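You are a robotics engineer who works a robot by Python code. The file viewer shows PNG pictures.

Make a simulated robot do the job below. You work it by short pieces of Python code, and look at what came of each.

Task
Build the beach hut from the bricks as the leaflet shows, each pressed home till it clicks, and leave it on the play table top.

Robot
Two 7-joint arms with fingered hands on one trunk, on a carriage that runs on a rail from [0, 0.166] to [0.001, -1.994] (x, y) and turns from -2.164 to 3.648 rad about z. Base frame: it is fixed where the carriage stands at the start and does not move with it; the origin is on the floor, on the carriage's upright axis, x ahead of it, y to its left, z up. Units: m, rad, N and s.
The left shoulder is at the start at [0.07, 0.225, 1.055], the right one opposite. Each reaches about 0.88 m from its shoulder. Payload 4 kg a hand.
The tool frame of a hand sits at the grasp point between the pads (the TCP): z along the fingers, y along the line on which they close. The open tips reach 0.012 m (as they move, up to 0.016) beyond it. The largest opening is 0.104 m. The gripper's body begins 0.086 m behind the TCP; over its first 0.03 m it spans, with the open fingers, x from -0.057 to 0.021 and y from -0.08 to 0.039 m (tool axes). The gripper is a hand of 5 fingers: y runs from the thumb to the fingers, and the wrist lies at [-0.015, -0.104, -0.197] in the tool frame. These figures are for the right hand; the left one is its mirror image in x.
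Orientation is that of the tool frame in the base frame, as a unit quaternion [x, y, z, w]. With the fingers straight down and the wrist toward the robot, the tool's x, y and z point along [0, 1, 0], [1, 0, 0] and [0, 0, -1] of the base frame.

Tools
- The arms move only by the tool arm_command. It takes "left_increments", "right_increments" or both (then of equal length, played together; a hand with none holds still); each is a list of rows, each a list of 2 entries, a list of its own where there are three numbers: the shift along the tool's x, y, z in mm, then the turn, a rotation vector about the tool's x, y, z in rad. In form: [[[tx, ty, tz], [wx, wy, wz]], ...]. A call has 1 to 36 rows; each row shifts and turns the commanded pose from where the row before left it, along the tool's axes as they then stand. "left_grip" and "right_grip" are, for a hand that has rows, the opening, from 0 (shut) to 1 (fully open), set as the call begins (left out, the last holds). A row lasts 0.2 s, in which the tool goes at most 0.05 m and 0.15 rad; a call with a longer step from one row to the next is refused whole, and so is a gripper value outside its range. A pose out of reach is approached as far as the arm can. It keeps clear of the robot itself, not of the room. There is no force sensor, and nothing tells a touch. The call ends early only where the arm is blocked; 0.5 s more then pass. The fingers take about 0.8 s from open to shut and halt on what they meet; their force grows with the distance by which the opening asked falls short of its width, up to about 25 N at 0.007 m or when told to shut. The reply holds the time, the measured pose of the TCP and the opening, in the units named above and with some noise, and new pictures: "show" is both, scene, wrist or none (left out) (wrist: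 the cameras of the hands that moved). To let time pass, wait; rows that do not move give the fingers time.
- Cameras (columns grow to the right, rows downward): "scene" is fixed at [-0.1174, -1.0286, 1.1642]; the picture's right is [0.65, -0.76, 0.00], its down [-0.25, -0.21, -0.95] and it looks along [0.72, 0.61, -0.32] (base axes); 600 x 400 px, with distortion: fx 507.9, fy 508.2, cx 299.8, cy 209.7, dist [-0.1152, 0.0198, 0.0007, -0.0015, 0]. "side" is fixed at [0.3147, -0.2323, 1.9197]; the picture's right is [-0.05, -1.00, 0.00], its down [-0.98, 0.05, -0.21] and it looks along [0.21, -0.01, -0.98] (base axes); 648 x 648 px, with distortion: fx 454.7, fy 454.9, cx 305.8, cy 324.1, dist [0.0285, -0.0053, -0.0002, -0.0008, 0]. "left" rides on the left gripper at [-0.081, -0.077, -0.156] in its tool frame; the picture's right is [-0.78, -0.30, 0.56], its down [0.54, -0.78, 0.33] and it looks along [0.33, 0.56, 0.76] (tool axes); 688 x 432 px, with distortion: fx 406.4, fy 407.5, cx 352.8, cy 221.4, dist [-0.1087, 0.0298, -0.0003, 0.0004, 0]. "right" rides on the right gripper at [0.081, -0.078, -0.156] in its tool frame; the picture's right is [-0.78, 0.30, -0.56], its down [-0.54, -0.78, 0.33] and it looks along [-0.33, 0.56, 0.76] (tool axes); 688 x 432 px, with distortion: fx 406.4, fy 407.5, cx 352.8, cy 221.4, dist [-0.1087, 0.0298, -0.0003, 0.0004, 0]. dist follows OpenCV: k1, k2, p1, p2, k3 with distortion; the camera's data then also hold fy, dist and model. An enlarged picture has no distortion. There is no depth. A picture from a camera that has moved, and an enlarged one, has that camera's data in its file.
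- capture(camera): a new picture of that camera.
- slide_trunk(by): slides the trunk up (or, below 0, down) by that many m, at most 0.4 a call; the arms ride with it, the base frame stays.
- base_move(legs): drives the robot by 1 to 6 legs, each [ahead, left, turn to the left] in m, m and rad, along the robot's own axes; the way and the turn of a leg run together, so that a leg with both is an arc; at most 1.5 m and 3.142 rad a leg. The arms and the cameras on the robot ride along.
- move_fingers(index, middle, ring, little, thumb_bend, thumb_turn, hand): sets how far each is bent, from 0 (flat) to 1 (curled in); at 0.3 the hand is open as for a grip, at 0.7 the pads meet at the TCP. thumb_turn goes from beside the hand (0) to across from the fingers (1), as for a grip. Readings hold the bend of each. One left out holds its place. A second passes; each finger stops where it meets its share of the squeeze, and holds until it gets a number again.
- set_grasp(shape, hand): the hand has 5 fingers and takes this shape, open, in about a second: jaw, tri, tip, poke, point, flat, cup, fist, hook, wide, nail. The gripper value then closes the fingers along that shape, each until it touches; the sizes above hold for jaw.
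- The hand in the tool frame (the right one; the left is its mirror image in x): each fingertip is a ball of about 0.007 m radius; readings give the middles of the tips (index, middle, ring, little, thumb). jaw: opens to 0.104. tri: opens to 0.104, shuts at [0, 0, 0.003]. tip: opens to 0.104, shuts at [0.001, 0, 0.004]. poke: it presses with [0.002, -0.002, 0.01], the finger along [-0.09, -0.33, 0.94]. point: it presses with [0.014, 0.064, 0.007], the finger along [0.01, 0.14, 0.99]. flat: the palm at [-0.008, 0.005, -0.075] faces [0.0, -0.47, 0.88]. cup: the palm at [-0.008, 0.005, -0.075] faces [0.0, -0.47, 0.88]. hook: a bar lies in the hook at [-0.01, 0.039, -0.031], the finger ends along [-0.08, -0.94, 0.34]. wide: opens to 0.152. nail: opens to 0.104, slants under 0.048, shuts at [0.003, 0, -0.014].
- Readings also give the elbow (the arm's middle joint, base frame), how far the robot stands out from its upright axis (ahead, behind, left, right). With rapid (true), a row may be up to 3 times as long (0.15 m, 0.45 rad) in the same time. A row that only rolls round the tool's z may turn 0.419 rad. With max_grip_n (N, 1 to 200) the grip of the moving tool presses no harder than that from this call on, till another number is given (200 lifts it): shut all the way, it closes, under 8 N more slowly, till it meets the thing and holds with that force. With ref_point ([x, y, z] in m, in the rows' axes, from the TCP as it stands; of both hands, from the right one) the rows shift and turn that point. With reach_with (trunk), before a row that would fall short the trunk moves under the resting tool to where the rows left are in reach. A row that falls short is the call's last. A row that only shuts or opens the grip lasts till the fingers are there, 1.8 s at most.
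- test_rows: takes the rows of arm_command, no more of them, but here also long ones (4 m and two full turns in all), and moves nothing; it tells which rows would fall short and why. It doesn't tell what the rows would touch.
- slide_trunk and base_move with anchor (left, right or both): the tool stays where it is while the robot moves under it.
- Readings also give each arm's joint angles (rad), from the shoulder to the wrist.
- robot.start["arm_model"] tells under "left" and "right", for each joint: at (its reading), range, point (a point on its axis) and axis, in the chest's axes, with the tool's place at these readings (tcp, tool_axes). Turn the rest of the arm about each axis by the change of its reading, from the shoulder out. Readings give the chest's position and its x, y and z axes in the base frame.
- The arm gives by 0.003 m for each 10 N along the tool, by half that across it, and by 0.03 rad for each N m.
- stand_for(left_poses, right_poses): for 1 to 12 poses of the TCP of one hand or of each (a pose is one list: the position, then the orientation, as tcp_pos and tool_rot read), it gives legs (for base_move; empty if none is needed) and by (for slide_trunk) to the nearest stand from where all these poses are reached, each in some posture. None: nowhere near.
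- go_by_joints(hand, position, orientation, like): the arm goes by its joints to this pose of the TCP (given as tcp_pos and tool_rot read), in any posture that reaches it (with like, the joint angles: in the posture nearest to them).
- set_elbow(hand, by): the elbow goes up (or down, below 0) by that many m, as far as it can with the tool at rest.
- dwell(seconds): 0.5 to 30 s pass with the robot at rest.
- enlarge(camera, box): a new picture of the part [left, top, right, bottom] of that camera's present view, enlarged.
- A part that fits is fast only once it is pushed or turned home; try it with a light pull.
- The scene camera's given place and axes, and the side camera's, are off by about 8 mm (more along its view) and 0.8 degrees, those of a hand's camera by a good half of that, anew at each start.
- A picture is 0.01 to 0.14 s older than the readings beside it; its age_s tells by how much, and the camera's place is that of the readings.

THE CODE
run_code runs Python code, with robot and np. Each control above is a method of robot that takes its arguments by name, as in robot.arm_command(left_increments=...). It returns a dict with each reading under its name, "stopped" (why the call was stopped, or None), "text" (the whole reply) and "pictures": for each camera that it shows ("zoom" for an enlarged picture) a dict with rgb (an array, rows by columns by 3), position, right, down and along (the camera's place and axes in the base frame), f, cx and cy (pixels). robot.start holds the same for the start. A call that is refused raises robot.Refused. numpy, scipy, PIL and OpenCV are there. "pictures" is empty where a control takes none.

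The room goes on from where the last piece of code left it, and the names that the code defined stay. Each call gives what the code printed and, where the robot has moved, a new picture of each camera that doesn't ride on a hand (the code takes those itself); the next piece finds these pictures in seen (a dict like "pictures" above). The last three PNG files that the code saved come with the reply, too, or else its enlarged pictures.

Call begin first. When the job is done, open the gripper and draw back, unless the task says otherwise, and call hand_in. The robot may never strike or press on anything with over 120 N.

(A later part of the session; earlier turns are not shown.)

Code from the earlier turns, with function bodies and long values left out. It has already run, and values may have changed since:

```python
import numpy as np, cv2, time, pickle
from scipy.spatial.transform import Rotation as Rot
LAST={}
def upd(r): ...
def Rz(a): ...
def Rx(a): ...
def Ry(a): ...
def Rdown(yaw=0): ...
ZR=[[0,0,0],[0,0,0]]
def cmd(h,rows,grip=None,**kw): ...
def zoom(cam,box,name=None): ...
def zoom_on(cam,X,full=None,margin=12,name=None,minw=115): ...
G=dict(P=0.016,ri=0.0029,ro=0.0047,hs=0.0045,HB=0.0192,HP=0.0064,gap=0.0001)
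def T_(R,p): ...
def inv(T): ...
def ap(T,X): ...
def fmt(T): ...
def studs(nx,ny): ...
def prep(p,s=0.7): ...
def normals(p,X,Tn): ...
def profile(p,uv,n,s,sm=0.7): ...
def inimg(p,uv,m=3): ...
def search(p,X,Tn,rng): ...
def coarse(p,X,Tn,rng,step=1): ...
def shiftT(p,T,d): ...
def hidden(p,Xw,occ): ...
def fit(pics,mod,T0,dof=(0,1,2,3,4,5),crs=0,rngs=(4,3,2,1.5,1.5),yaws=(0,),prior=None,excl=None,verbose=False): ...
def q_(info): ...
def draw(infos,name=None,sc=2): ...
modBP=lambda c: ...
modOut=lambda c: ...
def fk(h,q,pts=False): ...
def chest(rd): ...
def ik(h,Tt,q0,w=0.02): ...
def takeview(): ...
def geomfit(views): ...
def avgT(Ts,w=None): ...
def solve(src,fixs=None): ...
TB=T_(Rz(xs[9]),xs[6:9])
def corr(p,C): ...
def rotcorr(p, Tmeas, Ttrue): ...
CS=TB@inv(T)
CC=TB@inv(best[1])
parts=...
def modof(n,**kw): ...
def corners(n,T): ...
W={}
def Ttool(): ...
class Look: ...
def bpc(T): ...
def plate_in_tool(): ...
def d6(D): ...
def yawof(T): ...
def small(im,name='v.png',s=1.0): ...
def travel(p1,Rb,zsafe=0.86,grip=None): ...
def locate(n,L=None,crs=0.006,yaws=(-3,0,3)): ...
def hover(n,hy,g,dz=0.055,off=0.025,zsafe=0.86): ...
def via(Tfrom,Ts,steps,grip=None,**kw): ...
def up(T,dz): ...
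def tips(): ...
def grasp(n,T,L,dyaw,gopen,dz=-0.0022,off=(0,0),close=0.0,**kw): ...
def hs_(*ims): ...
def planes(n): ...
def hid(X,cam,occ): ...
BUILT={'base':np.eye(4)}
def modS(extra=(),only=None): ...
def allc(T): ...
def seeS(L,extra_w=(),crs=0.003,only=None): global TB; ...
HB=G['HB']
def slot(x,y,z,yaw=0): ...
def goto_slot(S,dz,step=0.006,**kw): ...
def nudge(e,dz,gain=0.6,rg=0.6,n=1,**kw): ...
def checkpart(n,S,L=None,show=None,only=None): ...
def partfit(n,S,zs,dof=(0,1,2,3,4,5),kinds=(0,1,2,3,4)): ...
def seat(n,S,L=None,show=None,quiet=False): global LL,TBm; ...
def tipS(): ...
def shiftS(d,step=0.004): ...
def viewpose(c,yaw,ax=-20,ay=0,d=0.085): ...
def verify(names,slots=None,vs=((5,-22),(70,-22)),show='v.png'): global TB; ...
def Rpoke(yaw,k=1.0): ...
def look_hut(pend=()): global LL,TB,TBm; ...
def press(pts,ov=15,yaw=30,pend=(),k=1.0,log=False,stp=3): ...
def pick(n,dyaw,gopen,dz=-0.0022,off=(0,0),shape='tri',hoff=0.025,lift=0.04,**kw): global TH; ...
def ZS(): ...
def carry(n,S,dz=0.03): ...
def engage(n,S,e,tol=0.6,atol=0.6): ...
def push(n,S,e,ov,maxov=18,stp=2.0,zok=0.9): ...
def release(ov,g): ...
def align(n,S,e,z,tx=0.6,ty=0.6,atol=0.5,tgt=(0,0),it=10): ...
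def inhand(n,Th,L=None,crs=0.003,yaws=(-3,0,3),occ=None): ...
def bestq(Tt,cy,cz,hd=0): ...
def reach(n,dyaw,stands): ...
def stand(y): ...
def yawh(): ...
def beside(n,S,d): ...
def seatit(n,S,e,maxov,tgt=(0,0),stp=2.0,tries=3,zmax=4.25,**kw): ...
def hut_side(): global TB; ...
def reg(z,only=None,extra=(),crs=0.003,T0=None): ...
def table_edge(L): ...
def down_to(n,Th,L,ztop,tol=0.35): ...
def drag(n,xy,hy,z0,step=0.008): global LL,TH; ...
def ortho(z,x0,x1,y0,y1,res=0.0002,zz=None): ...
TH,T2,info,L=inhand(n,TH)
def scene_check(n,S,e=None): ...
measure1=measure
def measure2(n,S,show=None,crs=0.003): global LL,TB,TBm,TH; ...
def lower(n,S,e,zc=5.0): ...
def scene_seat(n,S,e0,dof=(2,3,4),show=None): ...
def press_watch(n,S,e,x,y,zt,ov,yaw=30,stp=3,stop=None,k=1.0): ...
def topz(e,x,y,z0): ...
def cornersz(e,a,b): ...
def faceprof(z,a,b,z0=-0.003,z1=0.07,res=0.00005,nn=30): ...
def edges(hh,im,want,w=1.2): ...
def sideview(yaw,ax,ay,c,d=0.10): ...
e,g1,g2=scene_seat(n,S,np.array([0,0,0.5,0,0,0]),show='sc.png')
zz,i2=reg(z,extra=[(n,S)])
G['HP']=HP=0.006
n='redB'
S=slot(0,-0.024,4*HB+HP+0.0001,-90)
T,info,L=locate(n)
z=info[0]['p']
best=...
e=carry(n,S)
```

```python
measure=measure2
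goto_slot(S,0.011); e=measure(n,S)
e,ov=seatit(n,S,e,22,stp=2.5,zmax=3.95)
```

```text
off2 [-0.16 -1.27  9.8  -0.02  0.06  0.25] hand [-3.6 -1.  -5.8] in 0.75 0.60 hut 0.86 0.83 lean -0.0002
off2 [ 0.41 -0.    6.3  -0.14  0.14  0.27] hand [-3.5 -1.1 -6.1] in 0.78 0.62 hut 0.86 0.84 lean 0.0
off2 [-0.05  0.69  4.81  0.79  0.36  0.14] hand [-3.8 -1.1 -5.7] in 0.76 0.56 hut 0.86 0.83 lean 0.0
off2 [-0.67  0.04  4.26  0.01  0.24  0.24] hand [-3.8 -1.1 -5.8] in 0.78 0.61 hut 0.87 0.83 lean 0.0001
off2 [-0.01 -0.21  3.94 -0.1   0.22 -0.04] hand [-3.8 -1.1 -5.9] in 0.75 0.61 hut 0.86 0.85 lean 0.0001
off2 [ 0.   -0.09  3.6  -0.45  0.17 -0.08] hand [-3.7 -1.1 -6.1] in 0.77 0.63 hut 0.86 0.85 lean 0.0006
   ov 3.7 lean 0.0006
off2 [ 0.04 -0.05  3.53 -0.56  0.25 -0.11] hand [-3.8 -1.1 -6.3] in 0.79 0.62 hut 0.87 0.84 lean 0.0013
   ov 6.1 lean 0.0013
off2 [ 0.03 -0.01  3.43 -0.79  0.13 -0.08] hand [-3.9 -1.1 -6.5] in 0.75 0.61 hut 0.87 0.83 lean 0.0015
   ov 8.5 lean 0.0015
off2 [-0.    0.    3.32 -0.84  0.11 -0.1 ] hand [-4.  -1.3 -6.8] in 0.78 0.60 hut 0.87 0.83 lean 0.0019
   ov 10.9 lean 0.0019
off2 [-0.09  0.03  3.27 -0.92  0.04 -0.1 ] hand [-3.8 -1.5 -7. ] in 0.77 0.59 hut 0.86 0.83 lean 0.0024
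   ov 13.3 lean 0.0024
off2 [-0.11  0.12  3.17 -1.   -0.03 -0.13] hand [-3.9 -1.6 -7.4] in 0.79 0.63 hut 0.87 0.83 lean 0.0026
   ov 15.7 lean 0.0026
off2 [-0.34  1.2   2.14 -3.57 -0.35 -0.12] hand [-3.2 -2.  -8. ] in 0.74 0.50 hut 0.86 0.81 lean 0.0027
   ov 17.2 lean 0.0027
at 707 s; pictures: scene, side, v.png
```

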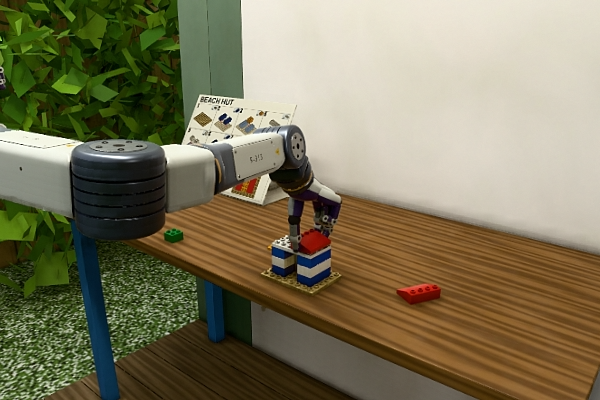

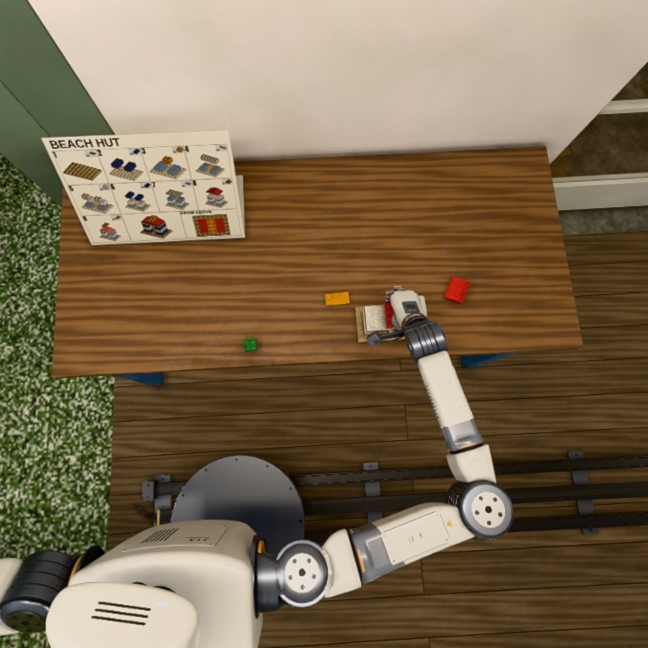

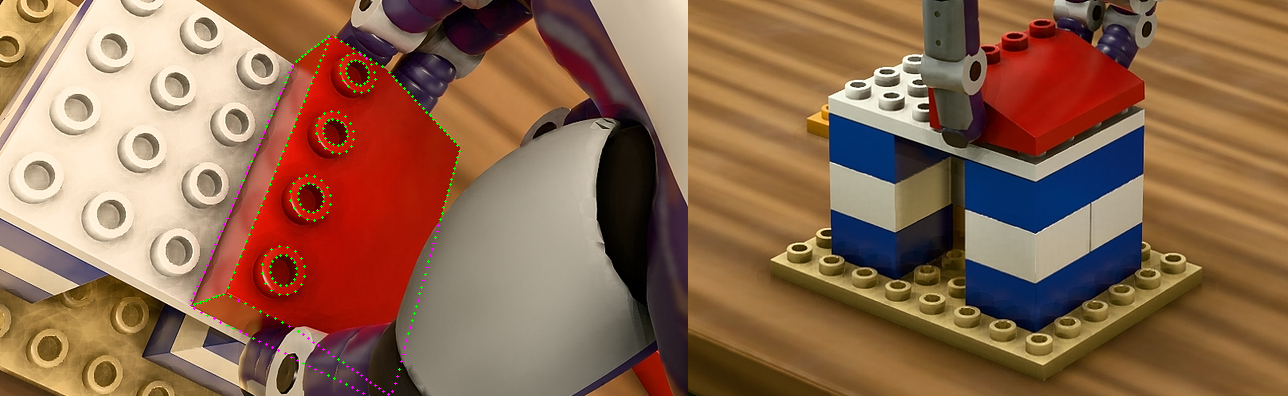

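```python
def regrip(n,S,e,ov,dy,zc):
    """open, move dy mm along the hut's y, put the TCP zc mm above the slot's top, close"""
    global TH
    shiftS([0,0,max(0,ov-2.5)],0.004); cmd('right',[ZR]*4,grip=0.74)
    Sx=T_(Rot.from_rotvec(np.radians(e[3:])).as_matrix()@S[:3,:3],S[:3,3]+e[:3]/1000)
    look_hut([(n,Sx)]); TH=inv(LL.Tt)@TBm@Sx; e=measure(n,S)
    t=ap(inv(TBm),LL.Tt[:3,3])*1000
    shiftS([-t[0]+0.8,dy-t[1],S[2,3]*1000+zc-t[2]],0.004)
    look_hut([(n,Sx)]); TH=inv(LL.Tt)@TBm@Sx
    print('TCP in hut',(ap(inv(TBm),LL.Tt[:3,3])*1000).round(1))
    cmd('right',[ZR]*5,grip=0.0)
    look_hut([(n,Sx)]); TH=inv(LL.Tt)@TBm@Sx
    return measure(n,S,'v.png')
def push2(n,S,e,ov,maxov,stp=2.5,done=None):
    h0=TH[2,3]
    while ov<maxov-0.1:
        z0=e[2]; r=nudge(e,-stp,gain=0,rg=0); e=measure(n,S,'v.png'); ov+=stp-(z0-e[2]); print('   ov %.1f'%ov,cornersz(e,32,24))
        if r['stopped'] or TH[2,3]<h0-0.004 or (done and done(e)): break
    return e,ov
e=regrip(n,S,e,ov,-29.5,-4.5)
e,ov=push2(n,S,e,0,20,done=lambda e: max(cornersz(e,32,24))<0.7)
```

```text
off2 [-0.11  0.99  1.68 -3.71 -0.4  -0.1 ] hand [-2.7 -1.5 -8.3] in 0.89 0.57 hut 0.84 0.82 lean 0.0
TCP in hut [  0.9 -30.1  78.5]
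off2 [-0.12  1.03  1.71 -3.79 -0.52 -0.05] hand [ 6.9  1.4 -5.7] in 0.90 0.51 hut 0.88 0.84 lean 0.0
off2 [-0.12  1.03  1.72 -3.76 -0.5  -0.06] hand [ 6.8  1.4 -5.9] in 0.91 0.50 hut 0.88 0.84 lean 0.0005
   ov 2.5 [-0.13, 3.02, 3.57, 0.42]
off2 [-0.13  1.04  1.74 -3.79 -0.55 -0.02] hand [ 6.8  1.3 -6.1] in 0.90 0.53 hut 0.88 0.82 lean 0.0008
   ov 5.0 [-0.15, 3.02, 3.63, 0.46]
off2 [-0.14  1.03  1.74 -3.78 -0.53 -0.05] hand [ 6.7  1.3 -6.4] in 0.90 0.49 hut 0.88 0.83 lean 0.0013
   ov 7.5 [-0.14, 3.03, 3.62, 0.45]
off2 [-0.16  1.05  1.75 -3.77 -0.52 -0.07] hand [ 6.7  1.3 -6.6] in 0.91 0.49 hut 0.88 0.84 lean 0.0014
   ov 10.0 [-0.12, 3.04, 3.62, 0.46]
off2 [-0.1   1.02  1.76 -3.78 -0.53 -0.05] hand [ 6.7  1.3 -6.9] in 0.89 0.49 hut 0.88 0.84 lean 0.0018
   ov 12.5 [-0.12, 3.05, 3.64, 0.47]
off2 [-0.14  1.    1.72 -3.64 -0.57 -0.08] hand [ 6.6  1.2 -7.2] in 0.90 0.51 hut 0.88 0.84 lean 0.0024
   ov 15.0 [-0.12, 2.93, 3.56, 0.51]
off2 [-0.35  0.35  1.13 -1.25 -1.1  -0.05] hand [ 6.1  0.8 -7.8] in 0.84 0.55 hut 0.89 0.86 lean 0.0026
   ov 16.9 [-0.01, 1.04, 2.27, 1.22]
off2 [-0.55 -0.07  0.96 -0.37 -1.24 -0.08] hand [ 5.7  0.5 -8.4] in 0.76 0.53 hut 0.89 0.85 lean 0.0027
   ov 19.2 [0.11, 0.42, 1.81, 1.5]
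off2 [-0.43 -0.11  0.57  0.18 -1.32 -0.1 ] hand [ 5.7  0.5 -8.4] in 0.85 0.57 hut 0.88 0.86 lean 0.0034
   ov 21.4 [-0.09, -0.24, 1.23, 1.38]
at 717 s; pictures: scene, side, v.png
```

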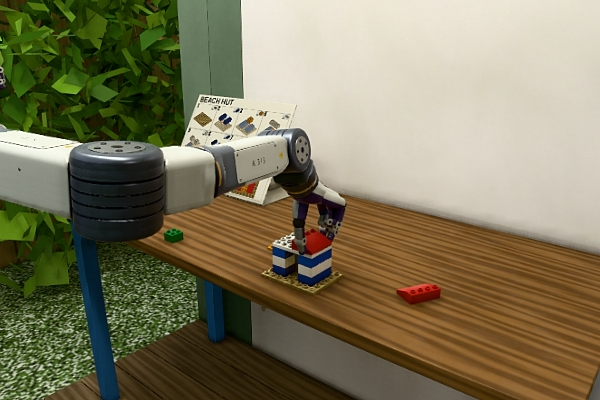

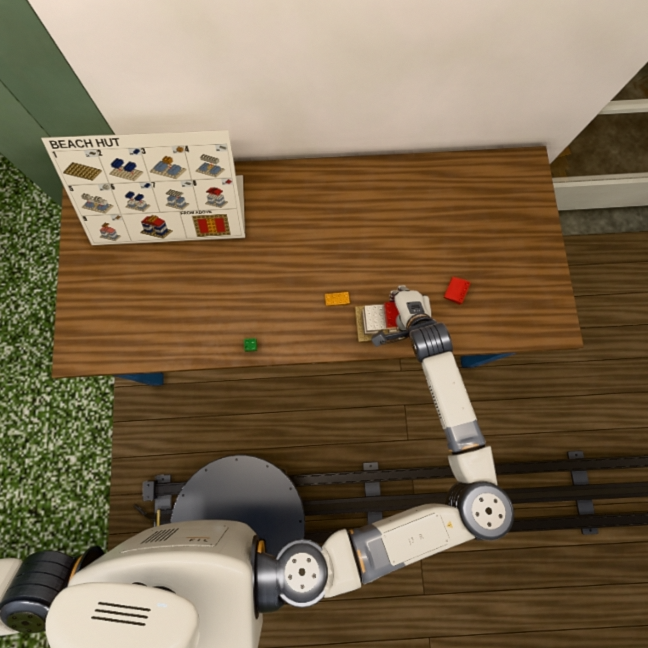

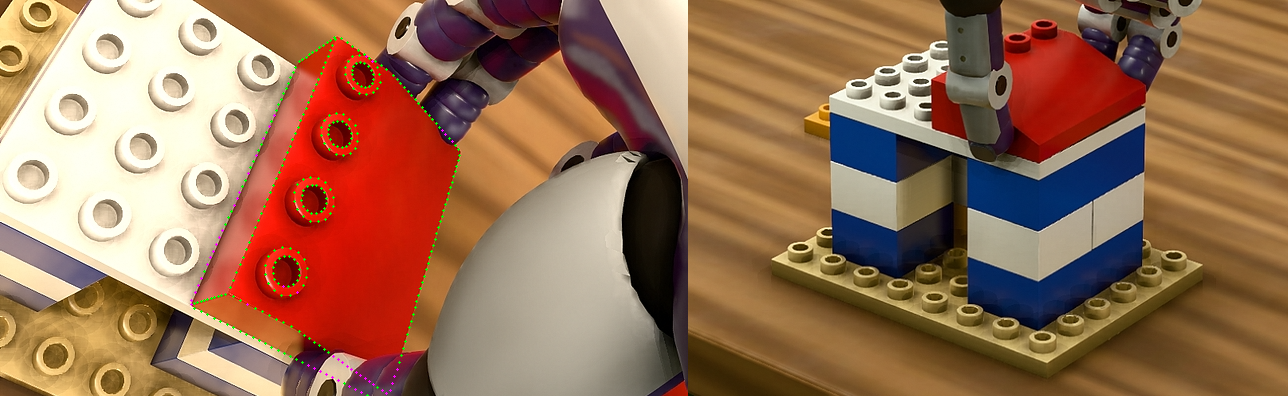

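```python
release(ov,0.76)
def slopez(y): return 82.9-max(0,abs(y)-16)*12/32
def scene_seat(n,S,e0,dof=(2,3,4),show=None):
    H=G[parts[n][2]]; Sb=up(S,-H); Tup=T_(np.eye(3),[0,0,H])
    def mk(z,rx,ry): return T_(Rx(rx)@Ry(ry)@S[:3,:3],Sb[:3,3]+[0,0,z/1000])
    S0=mk(*e0[2:5])
    z=corr(zoom_on('scene',ap(inv(CC),np.vstack([allc(TB),corners(n,TB@S0@Tup)])),margin=3,minw=110),CC)
    zz,i2=reg(z,only=[m for m in BUILT if m!=n],extra=[] if n in BUILT else [(n,S0@Tup)],crs=0.006)
    occ=[(m,T) for m,T in BUILT.items() if m!=n]; best=None
    def md(c):
        X,Tn,K=modof(n)(c-[0,0,H]); return X+[0,0,H],Tn,K
    for S1 in (S0,mk(0,0,0),mk(0.6,0,0),mk(1.7,0,0),mk(1.7,3,0),mk(1.7,-3,0),mk(1.5,0,2),mk(1.5,0,-2)):
        T,info=fit(zz,md,S1,dof=dof,rngs=(3,2,1.5),excl=lambda p,X: hid(X,np.asarray(p['position']),occ))
        i=info[0]; sc=((i['w']>0.2)*np.exp(-0.5*(i['e']/0.5)**2)).sum()
        if best is None or sc>best[0]: best=(sc,T,info)
    _,T,info=best
    E=inv(Sb)@T; e2=np.r_[S[:3,:3]@E[:3,3]*1000,S[:3,:3]@np.degrees(Rot.from_matrix(E[:3,:3]).as_rotvec())].round(2)
    if show: small(z['rgb'],show,1.3)
    return e2,info[0]['good'].mean(),i2[0]['good'].mean()
e=press_watch(n,S,e,9,-21,slopez(-21)+1.2,20,yaw=0,stp=3.4); print(cornersz(e,32,24))
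```

```text
3.4 [ 0.69  0.21 -1.22] in 0.67 0.86 lean 0.0005 [1.3 0.9 1.8]
6.8 [ 0.68  0.16 -1.19] in 0.69 0.86 lean 0.001 [1.3 0.9 1.8]
10.2 [ 0.66  0.17 -1.14] in 0.67 0.86 lean 0.0016 [1.3 0.9 1.8]
13.6 [ 0.11 -0.52  0.24] in 0.71 0.86 lean 0.0022 [1.2 2.1 3.5]
17.0 [ 0.09 -0.49  0.27] in 0.69 0.86 lean 0.0022 [ 1.5 -0.3  2.6]
20.0 [ 0.07 -0.63  0.32] in 0.70 0.86 lean 0.003 [1.6 1.2 2.9]
after [ 0.2  -0.61  0.12] in 0.81 0.86 xyz 573.74 -460.38 726.58 mm yaw 1.03 ry 0.00 rx 0.00
[0.01, 0.52, 0.39, -0.12]
at 734 s; pictures: scene, side, sc.png
```

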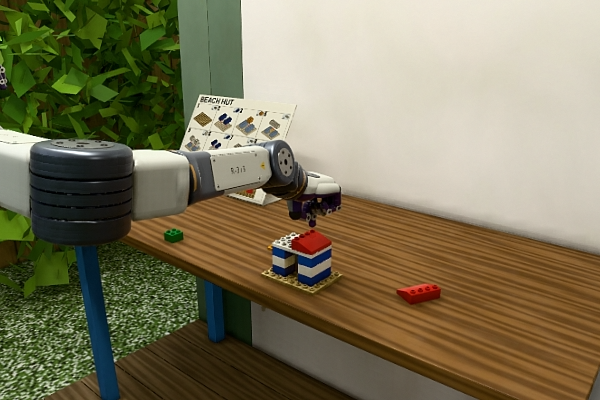

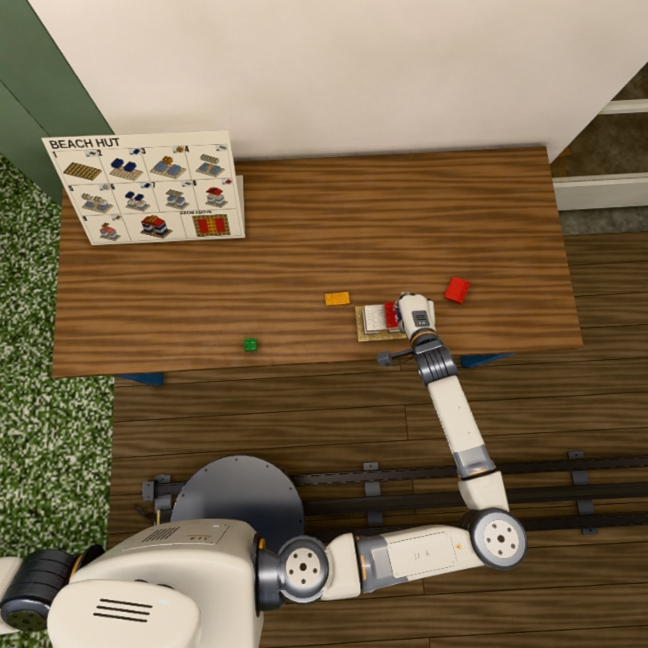

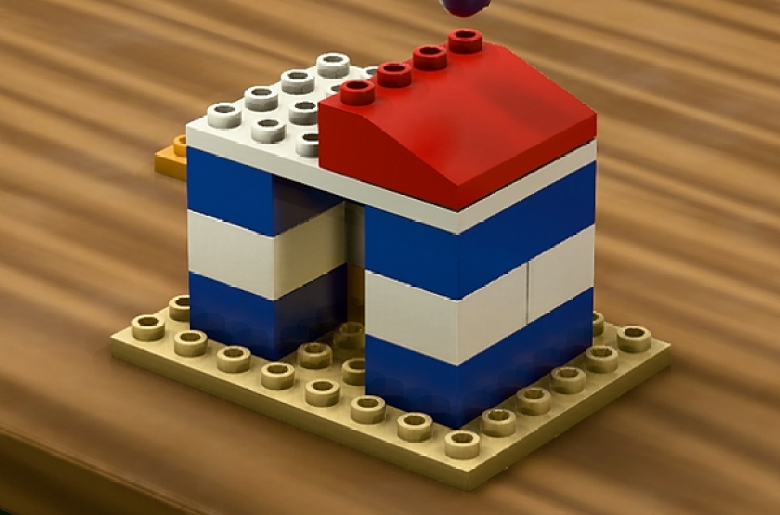

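```python
e=press_watch(n,S,e,-2,-29,slopez(-29)+0.6,21,yaw=0,stp=3.5); print(cornersz(e,32,24))
```

```text
3.5 [-0.01 -0.74  0.4 ] in 0.65 0.86 lean 0.0001 [ 3.1 -1.9  1.8]
7.0 [ 0.13 -0.42  0.12] in 0.63 0.85 lean 0.0008 [ 3.  -0.9  1.5]
10.5 [ 0.09 -0.42  0.17] in 0.58 0.84 lean 0.0013 [1.8 1.1 2.9]
14.0 [ 0.57  0.16 -0.62] in 0.57 0.83 lean 0.0018 [1.8 1.1 2.9]
17.5 [ 0.23 -0.14 -0.  ] in 0.62 0.85 lean 0.0025 [1.8 1.1 2.9]
21.0 [-0.03 -0.81  0.37] in 0.66 0.84 lean 0.0031 [1.8 2.5 3.8]
after [ 0.2  -0.43  0.11] in 0.76 0.84 xyz 575.66 -459.68 726.58 mm yaw 1.27 ry 0.00 rx 0.00
[0.08, 0.44, 0.32, -0.04]
at 744 s; pictures: scene, side, sc.png
```

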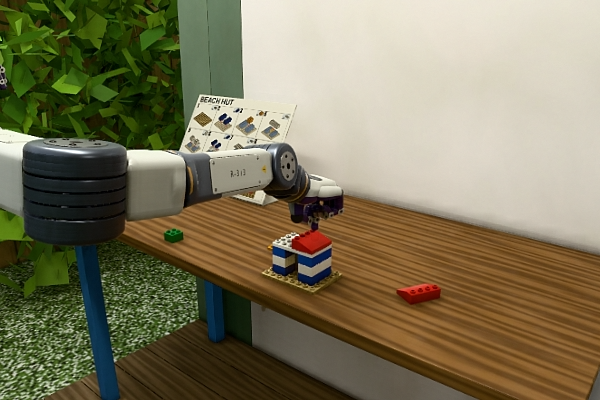

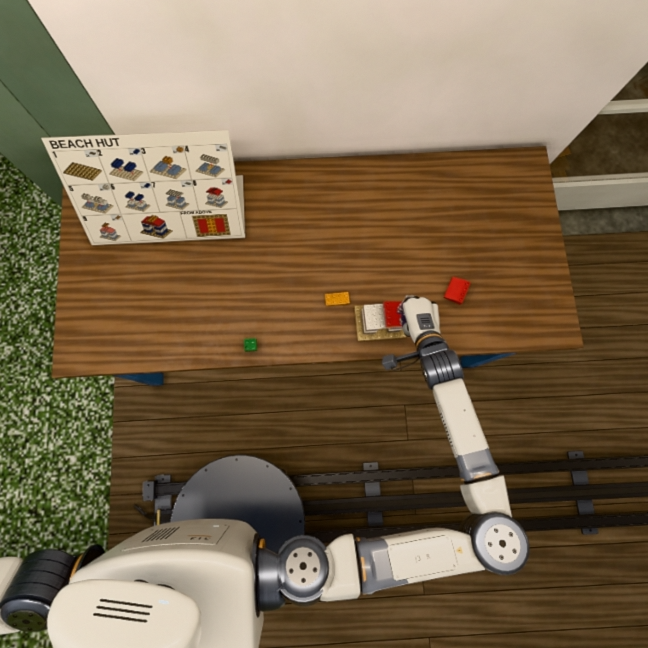

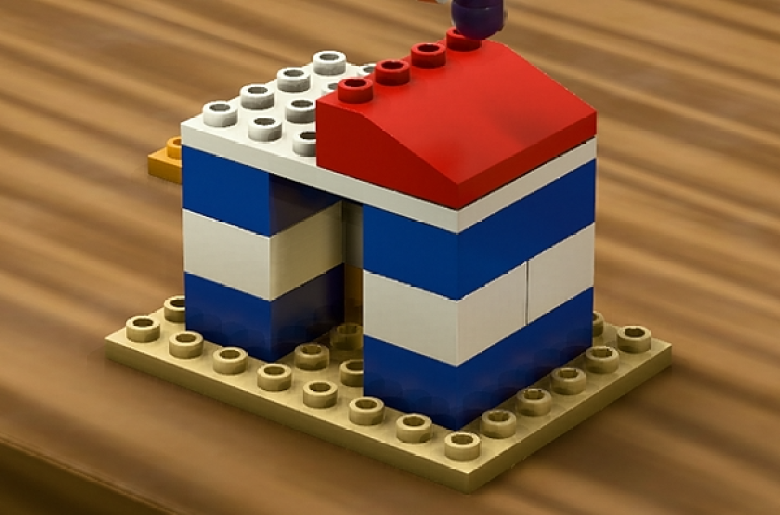

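```python
e=press_watch(n,S,e,-2,-39,slopez(-39)+0.6,20,yaw=0,stp=2.5); print(cornersz(e,32,24))
```

```text
2.5 [ 0.23 -0.14 -0.07] in 0.61 0.85 lean 0.0002 [ 3.6 -0.2  3.2]
5.0 [ 0.13 -0.3   0.07] in 0.58 0.85 lean 0.0006 [2.5 0.3 3.2]
7.5 [ 0.01 -0.63  0.24] in 0.57 0.86 lean 0.0009 [2.5 0.3 3.2]
10.0 [ 0.23 -0.1  -0.06] in 0.53 0.85 lean 0.0015 [2.5 0.3 3.2]
12.5 [ 0.22 -0.14 -0.09] in 0.53 0.85 lean 0.0018 [2.5 0.3 3.2]
15.0 [ 0.1  -0.41  0.1 ] in 0.59 0.85 lean 0.0022 [2.5 0.3 3.2]
17.5 [ 0.24  0.02 -0.01] in 0.52 0.84 lean 0.0024 [2.5 0.3 3.2]
20.0 [ 0.02 -0.18  0.32] in 0.59 0.85 lean 0.0029 [1.7 0.1 2.5]
after [0.08 0.12 0.11] in 0.76 0.83 xyz 576.44 -460.25 726.58 mm yaw 1.35 ry 0.00 rx 0.00
[0.19, 0.09, -0.03, 0.07]
at 754 s; pictures: scene, side, sc.png
```

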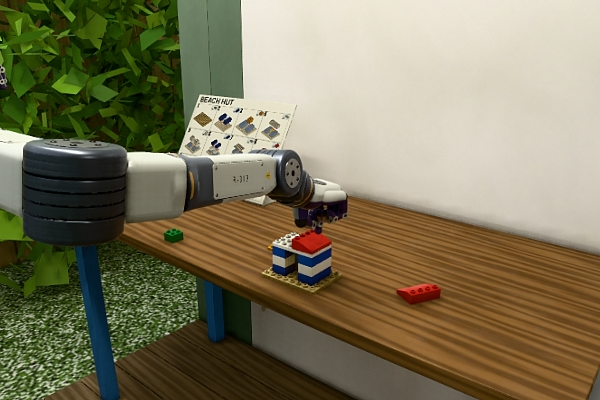

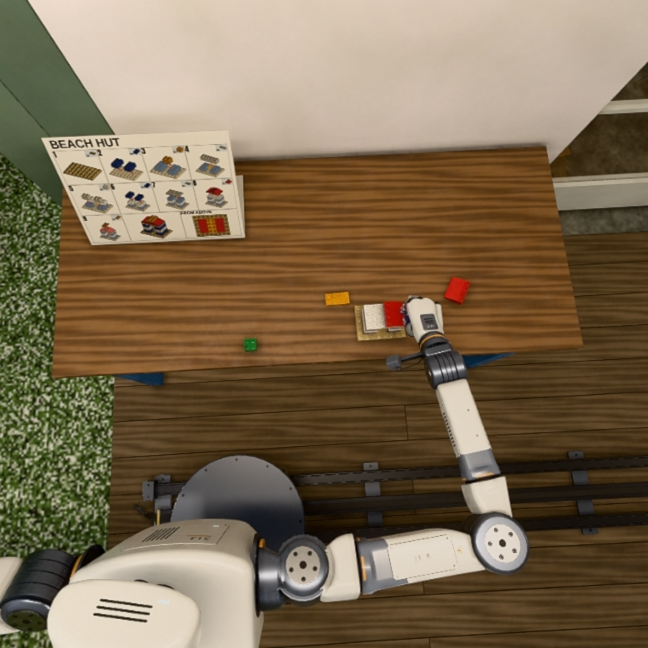

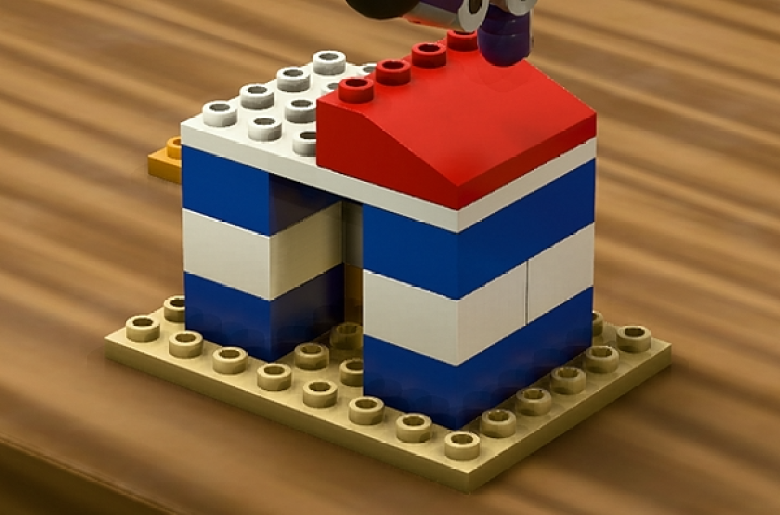

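```python
BUILT[n]=S
n='redA'; S=slot(0,0.024,4*HB+HP+0.0001,90)
travel([0.58,-0.50,0.89],Rdown(-10),zsafe=0.89)
zz=corr(zoom('side',[404,236,512,344]),CS)
T,info=fit(zz,modof(n),W[n],dof=(0,1,5),crs=0.006,yaws=range(-6,7,2),rngs=(3,2,1.5)); print(fmt(T),q_(info))
if info[0]['good'].mean()>0.7: W[n]=T
stand(-0.1)
measure=measure1
pick(n,-90,0.78,dz=-0.0055,off=(0.0,0),hoff=0.03,lift=0.05)
travel([0.62,-0.62,0.885],Rdown(-10),zsafe=0.885); stand(0.0)
e=carry(n,slot(0,0.026,4*HB+HP,90),dz=0.036)
```

```text
xyz 649.57 -674.91 739.98 mm yaw 61.46 ry 0.00 rx 0.00 in 0.88(302) rms 0.33
stand [0.001, -0.1016, -0.001] [0.5792, -0.5989, 0.8915]
redA xyz 650.08 -676.17 739.56 mm yaw 61.54 ry -0.13 rx -0.05 in 0.89(305) rms 0.25
before closing [-0.52  0.27 -0.25 -0.27  0.4   0.02] in 0.72(248) rms 0.29
lifted xyz 648.50 -673.53 789.86 mm yaw 60.62 ry -0.26 rx -0.05 [ 0.13 -1.73 -0.1  -0.05  0.62  0.98] in 0.67(231) rms 0.26 0.0534 [[9.2, 33.8, 4.2], [-8.8, 34.0, 4.4], [-0.4, -38.9, 3.8]]
stand [-0.0014, -0.0027, 0.001] [0.6217, -0.5187, 0.8846]
hand yaw 2.3
off [ 0.17  0.02 36.04 -0.31 -0.14 -0.64] hand [ 0.8 -1.9 -5.4] hut [ 576. -460.  727.] 1.4 in 0.72 0.83
at 773 s; pictures: scene, side, v.png
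```

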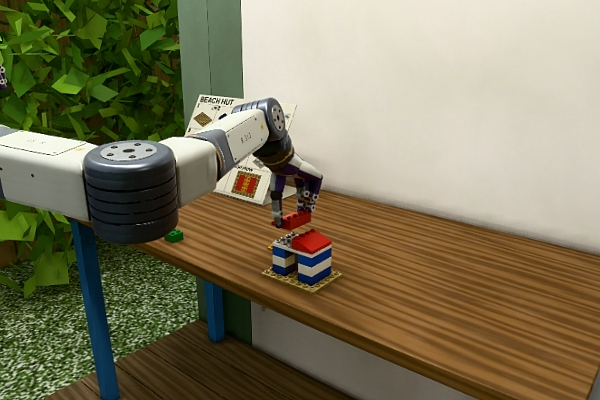

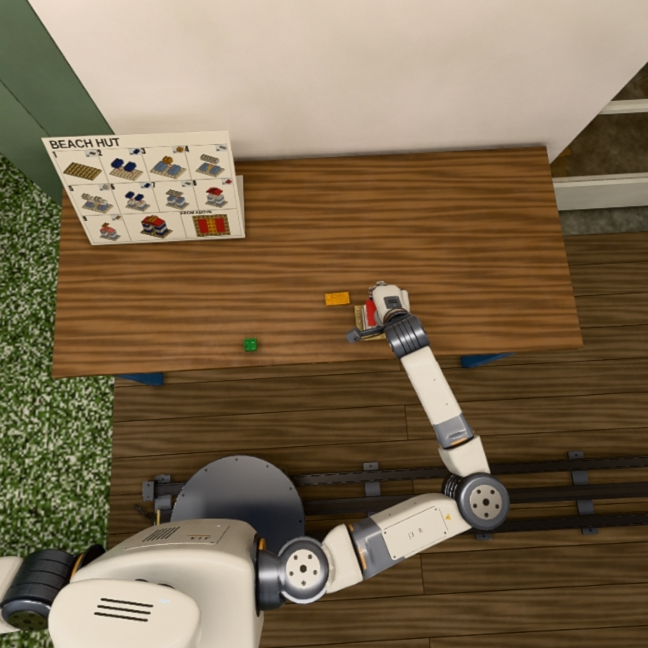

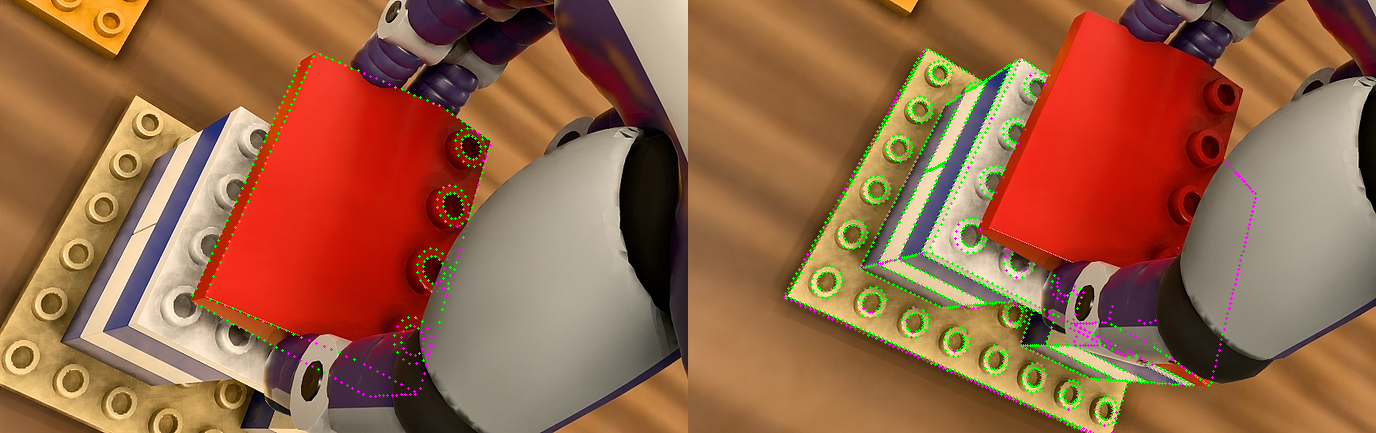

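```python
measure=measure2
e=beside(n,S,(0,2.2))
assert e[2]<12
for t in range(3):
    e=align(n,S,e,6.0,tx=0.45,ty=0.45,atol=0.5,tgt=(0,0.2))
    e,ov=lower(n,S,e)
    if e[2]<4.05 and np.hypot(e[0],e[1])<0.6 and abs(e[5])<0.6: break
    print('not engaged'); nudge(e,3.5,gain=0,rg=0); e=measure(n,S)
else: raise RuntimeError('no')
e,ov=push2(n,S,e,ov,23,done=lambda e: max(cornersz(e,32,24))<0.7)
```

```text
off2 [ 0.47  1.41 24.39  0.1   0.2   0.96] hand [ 0.  -1.6 -5. ] in 0.71 0.73 hut 0.81 0.85 lean -0.0001
off2 [-0.39  2.28 10.43  0.09  0.26  0.55] hand [ 0.2 -1.9 -5.5] in 0.71 0.66 hut 0.76 0.84 lean -0.0001
off2 [-0.16  0.72  6.06  0.11 -0.4  -0.03] hand [-0.  -1.6 -5. ] in 0.71 0.72 hut 0.74 0.86 lean 0.0
off2 [ 0.22  0.18  5.94 -0.13 -0.11 -0.05] hand [-0.  -1.6 -5. ] in 0.71 0.71 hut 0.74 0.85 lean 0.0
off2 [ 0.05  0.44  4.24  0.01 -0.02 -0.12] hand [ 0.1 -1.7 -5.2] in 0.73 0.71 hut 0.75 0.85 lean 0.0
off2 [-0.05 -0.05  3.7  -0.08 -0.06 -0.03] hand [ 0.1 -1.7 -5.1] in 0.72 0.72 hut 0.76 0.87 lean 0.0001
off2 [-0.07 -0.04  3.66 -0.12 -0.11 -0.05] hand [-0.  -1.6 -5.2] in 0.71 0.77 hut 0.76 0.86 lean 0.0001
off2 [-0.09 -0.09  3.5  -0.01 -0.19 -0.02] hand [ 0.  -1.5 -5.4] in 0.68 0.77 hut 0.75 0.86 lean 0.0005
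   ov 3.8 [3.39, 3.4, 3.61, 3.6]
off2 [-0.1  -0.08  3.37 -0.02 -0.21 -0.02] hand [ 0.1 -1.8 -5.7] in 0.71 0.74 hut 0.76 0.86 lean 0.0014
   ov 6.2 [3.24, 3.26, 3.5, 3.48]
off2 [-0.12 -0.1   3.32 -0.02 -0.31 -0.04] hand [-0.  -1.7 -5.9] in 0.71 0.77 hut 0.76 0.86 lean 0.0013
   ov 8.7 [3.14, 3.16, 3.5, 3.48]
off2 [-0.12 -0.09  3.22 -0.07 -0.32 -0.05] hand [-0.1 -1.7 -6.1] in 0.70 0.77 hut 0.77 0.85 lean 0.0016
   ov 11.1 [3.01, 3.07, 3.43, 3.37]
off2 [-0.14 -0.08  3.15 -0.04 -0.38 -0.01] hand [-0.1 -1.7 -6.3] in 0.72 0.78 hut 0.75 0.86 lean 0.0019
   ov 13.5 [2.92, 2.95, 3.38, 3.35]
off2 [-0.15 -0.04  3.   -0.15 -0.51 -0.03] hand [-0.4 -2.2 -6.7] in 0.69 0.78 hut 0.77 0.86 lean 0.0028
   ov 15.8 [2.65, 2.78, 3.35, 3.22]
off2 [-0.18 -0.03  2.87 -0.22 -0.59 -0.05] hand [-0.4 -2.3 -7. ] in 0.69 0.80 hut 0.75 0.86 lean 0.003
   ov 18.2 [2.45, 2.63, 3.29, 3.11]
off2 [-0.3   0.24  1.97 -1.18 -1.   -0.02] hand [-0.2 -2.6 -7.1] in 0.67 0.77 hut 0.73 0.85 lean 0.003
   ov 19.8 [0.92, 1.91, 3.02, 2.03]
off2 [-0.29  0.01  0.5  -0.16 -0.82 -0.03] hand [-0.2 -2.9 -7.5] in 0.69 0.74 hut 0.72 0.85 lean 0.0032
   ov 20.8 [-0.02, 0.11, 1.02, 0.89]
off2 [-0.3   0.02  0.42 -0.23 -0.76 -0.04] hand [-0.3 -2.7 -7.7] in 0.70 0.75 hut 0.71 0.86 lean 0.0035
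   ov 23.3 [-0.1, 0.09, 0.94, 0.75]
at 782 s; pictures: scene, side, v.png
```

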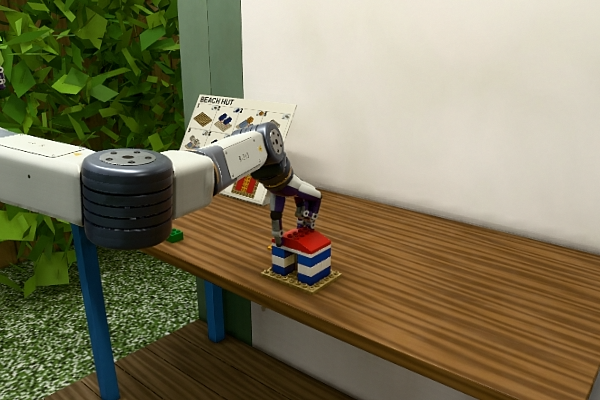

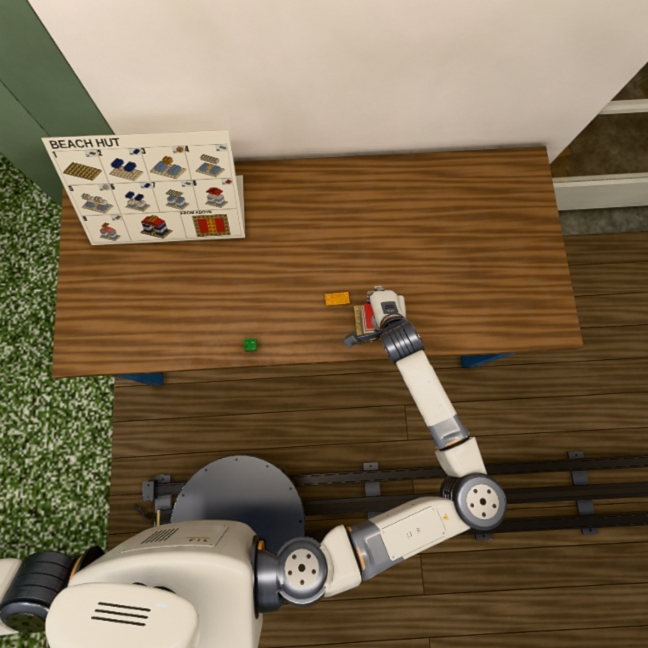

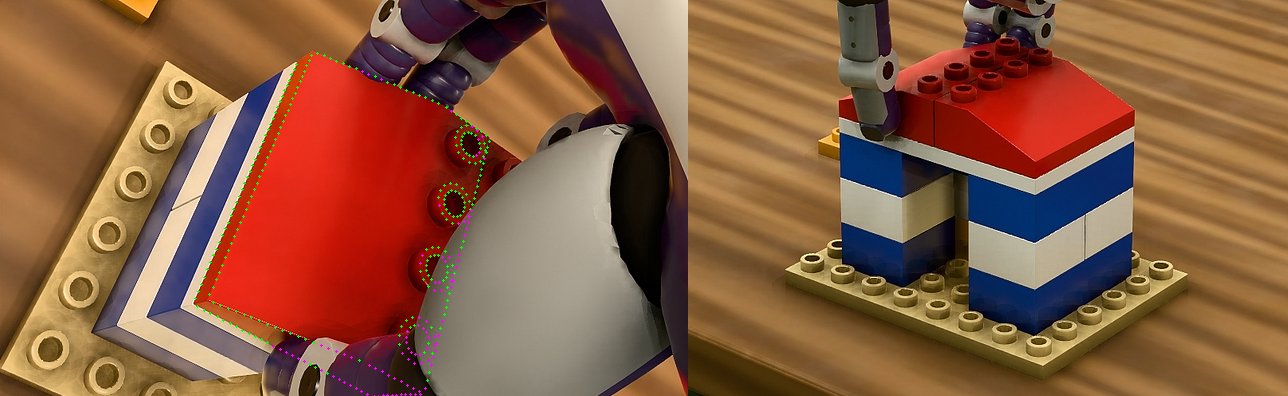

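```python
release(ov,0.76)
e=press_watch(n,S,e,12,25,slopez(25)+1.0,19,yaw=30,stp=3.2); print(cornersz(e,32,24))
Z=verify([n],{n:S},vs=((-10,-15,-15),(30,-28,0)),show='ver.png')
```

```text
3.2 [ 0.26 -0.27 -0.64] in 0.74 0.85 lean 0.0003 [1.3 2.3 2.5]
6.4 [ 0.25 -0.27 -0.62] in 0.74 0.85 lean 0.0007 [2.2 2.2 3.8]
9.600000000000001 [ 0.22 -0.26 -0.58] in 0.72 0.84 lean 0.0008 [1.9 0.  2.8]
12.8 [ 0.19 -0.29 -0.53] in 0.73 0.84 lean 0.0017 [2.7 1.3 2.7]
16.0 [-0.   -0.26  0.13] in 0.79 0.84 lean 0.002 [2.7 1.3 2.7]
19.0 [-0.01 -0.25  0.14] in 0.79 0.85 lean 0.0025 [2.7 1.3 2.7]
after [-0.01 -0.27  0.06] in 0.83 0.84 xyz 572.20 -460.58 726.58 mm yaw 1.80 ry 0.00 rx 0.00
[-0.09, 0.14, 0.07, -0.16]
redA each [-0.13 -0.19 -0.14] [ 0.01 -0.23 -0.16] | joint [ 0.05  0.06 -0.1  -0.27 -0.11 -0.03] in 0.92(317) rms 0.36 in 0.85(262) rms 0.33
at 804 s; pictures: scene, side, sc.png, ver.png
```

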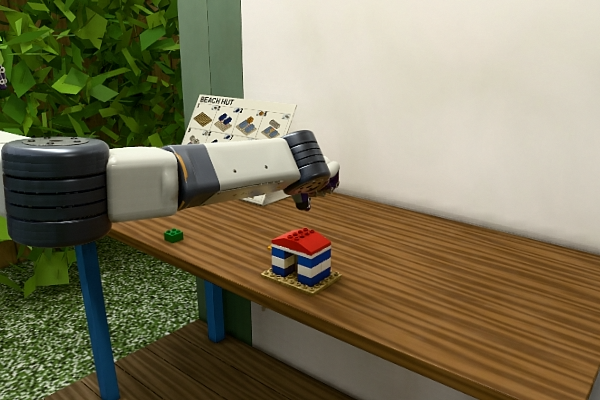

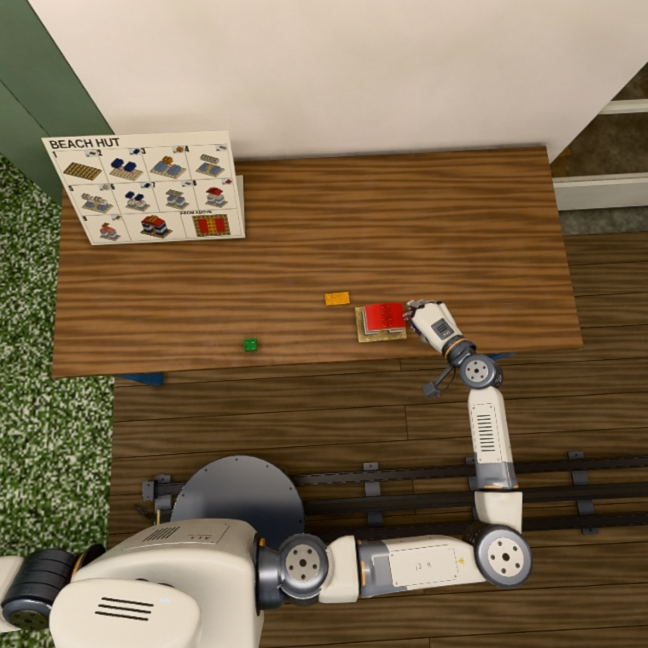

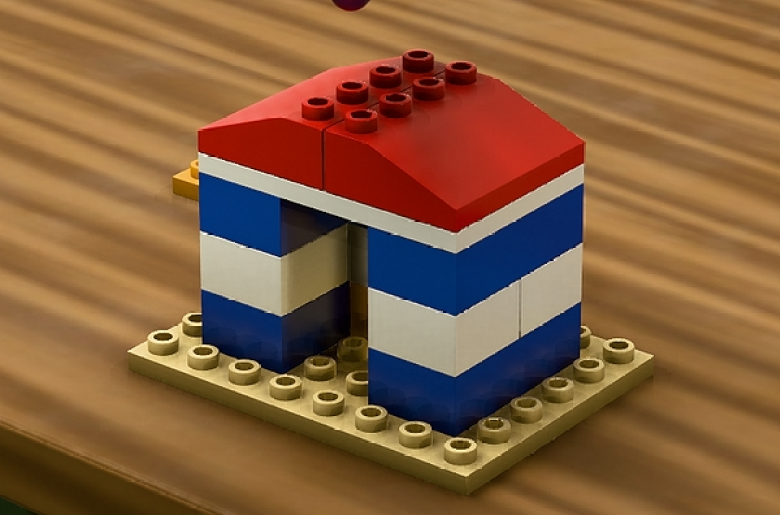

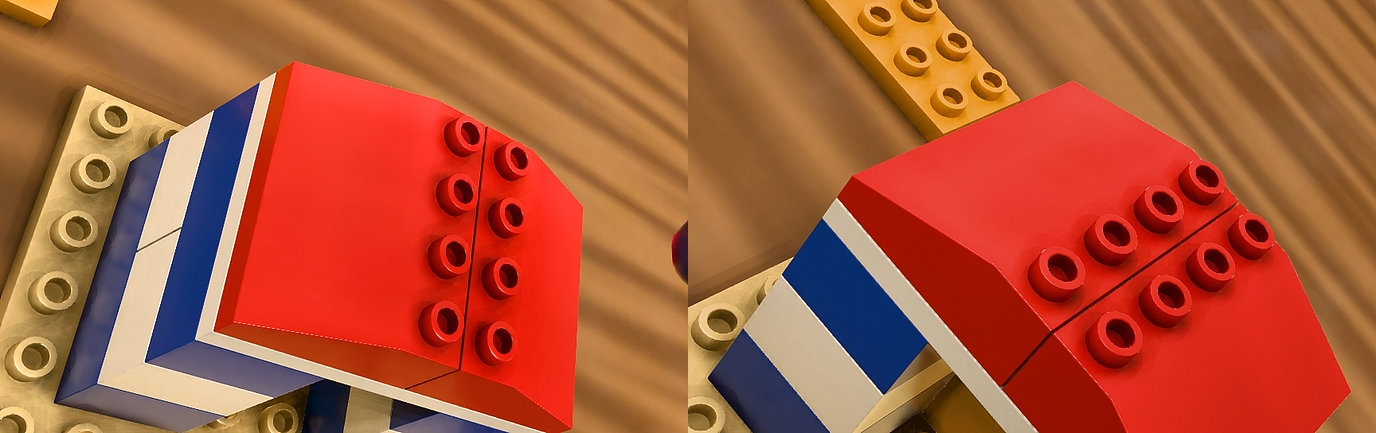

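```python
BUILT[n]=S
n='org24'; W[n][2,3]=TB[2,3]
travel([0.62,-0.40,0.89],Rdown(5),zsafe=0.89)
upd(robot.set_grasp(shape='tri',hand='right'))
travel([0.645,-0.335,0.83],Rdown(2),zsafe=0.89,grip=0.55)
T,info,L=locate(n); W[n]=T
Tg,Th,L=grasp(n,T,L,-90,0.46,dz=0.013-HP,off=(0.012,0))
Th,L=down_to(n,Th,L,0.0050)
cmd('right',[ZR]*6,grip=0.22,max_grip_n=4)
TH,T2,info,L=inhand(n,Th); print('caged',d6(TH@inv(Th)),LAST['right_finger_gap'],tips(),q_(info))
p=L.Tt[:3,3]
drag(n,(p[0],p[1]+0.012),2,TH[2,3],step=0.004)
```

```text
org24 xyz 644.92 -350.07 726.36 mm yaw 91.96 ry 0.26 rx 0.15 in 0.91(398) rms 0.25
before closing [-0.02 -0.74  0.24  0.18  0.24 -0.35] in 0.72(315) rms 0.24
part in tool [-12.2   0.7   5.3]
caged [-0.01  0.34  0.24  0.02 -0.03  0.37] 0.0292 [[9.4, 21.8, 3.8], [-9.7, 20.9, 3.0], [0.2, -20.4, 2.8]] in 0.60(262) rms 0.28
at xyz 644.26 -338.86 726.65 mm yaw 91.29 ry 0.39 rx 0.13 in tool [-12.5   0.8   5.4] in 0.59(258) rms 0.29 0.0298
at 815 s; pictures: scene, side, v.png
```

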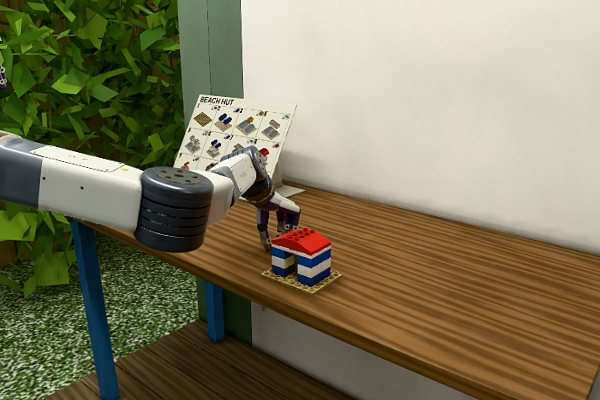

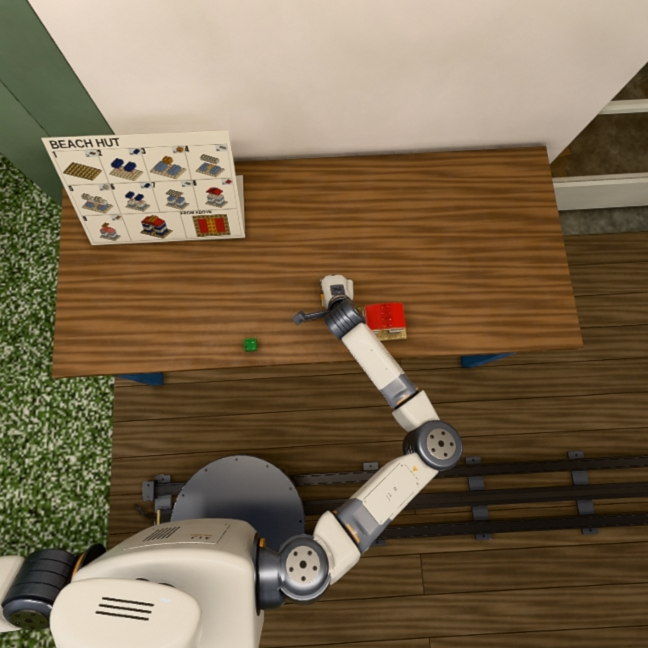

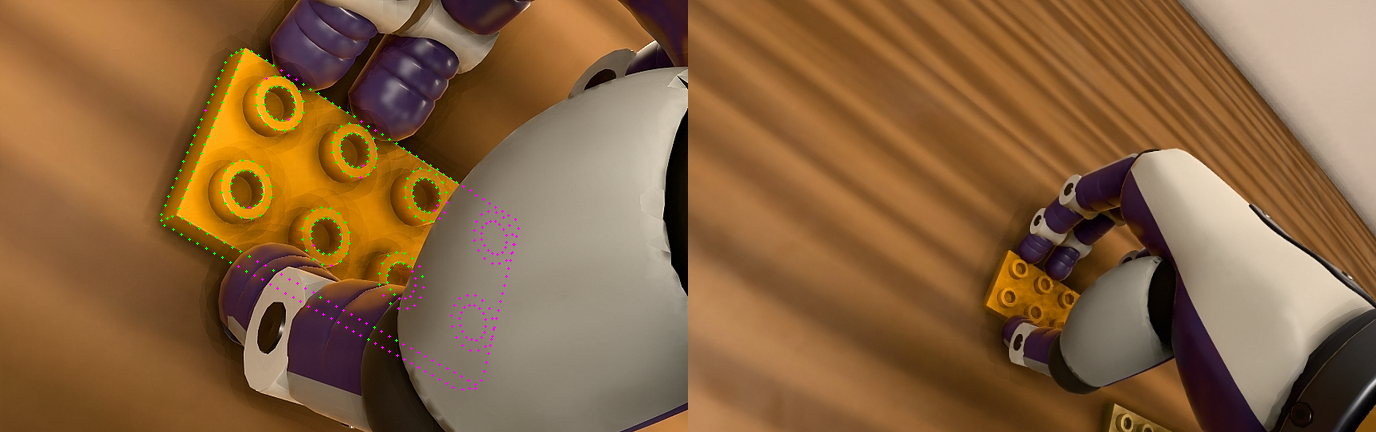

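```python
drag(n,(0.64,-0.235),2,TH[2,3],step=0.008)
cmd('right',[[[0,0,-1],[0,0,0]],ZR,ZR,ZR],grip=0.48)
cmd('right',[[[0,0,-15],[0,0,0]]]*3)
upd(robot.set_grasp(shape='nail',hand='right'))
cmd('right',[ZR]*4,grip=0.42); print(LAST['right_finger_gap'],tips())
W[n]=T_(Rz(yawof(W[n])),[*W[n][:2,3],TB[2,3]])
T,info,L=locate(n); W[n]=T
tp=np.array(LAST['right_fingertips'])[[0,4]]; mid=tp.mean(0); print('mid',mid*1000)
Rg=Rdown(yawof(T)-90); Tg=T_(Rg,T[:3,3]+[0,0,-HP+0.007+0.005]-Rg@mid)
via(L.Tt,[up(Tg,0.012),Tg],[0.015,0.004])
Th,T2,info,L=inhand(n,inv(Tg)@T,crs=0.003); print('plate in tool',Th[:3,3]*1000,q_(info))
z=zoom_on('scene',ap(inv(CC),corners(n,T2)),minw=100)
small(hs_(draw(info,sc=1),z['rgb']))
```

```text
at xyz 641.67 -247.14 727.51 mm yaw 91.25 ry 0.31 rx 0.20 in tool [-12.6   0.5   5.5] in 0.59(260) rms 0.27 0.0298
0.0441 [[0.8, 29.3, -13.9], [-8.7, -3.3, -47.2], [1.5, -29.0, -15.2]]
org24 xyz 641.29 -246.25 726.07 mm yaw 91.46 ry 0.21 rx 0.13 in 0.86(376) rms 0.26
mid [  1.15   0.15 -14.55]
plate in tool [ 0.9917 -0.7416 -9.7301] in 0.77(339) rms 0.27
at 825 s; pictures: scene, side, v.png
```

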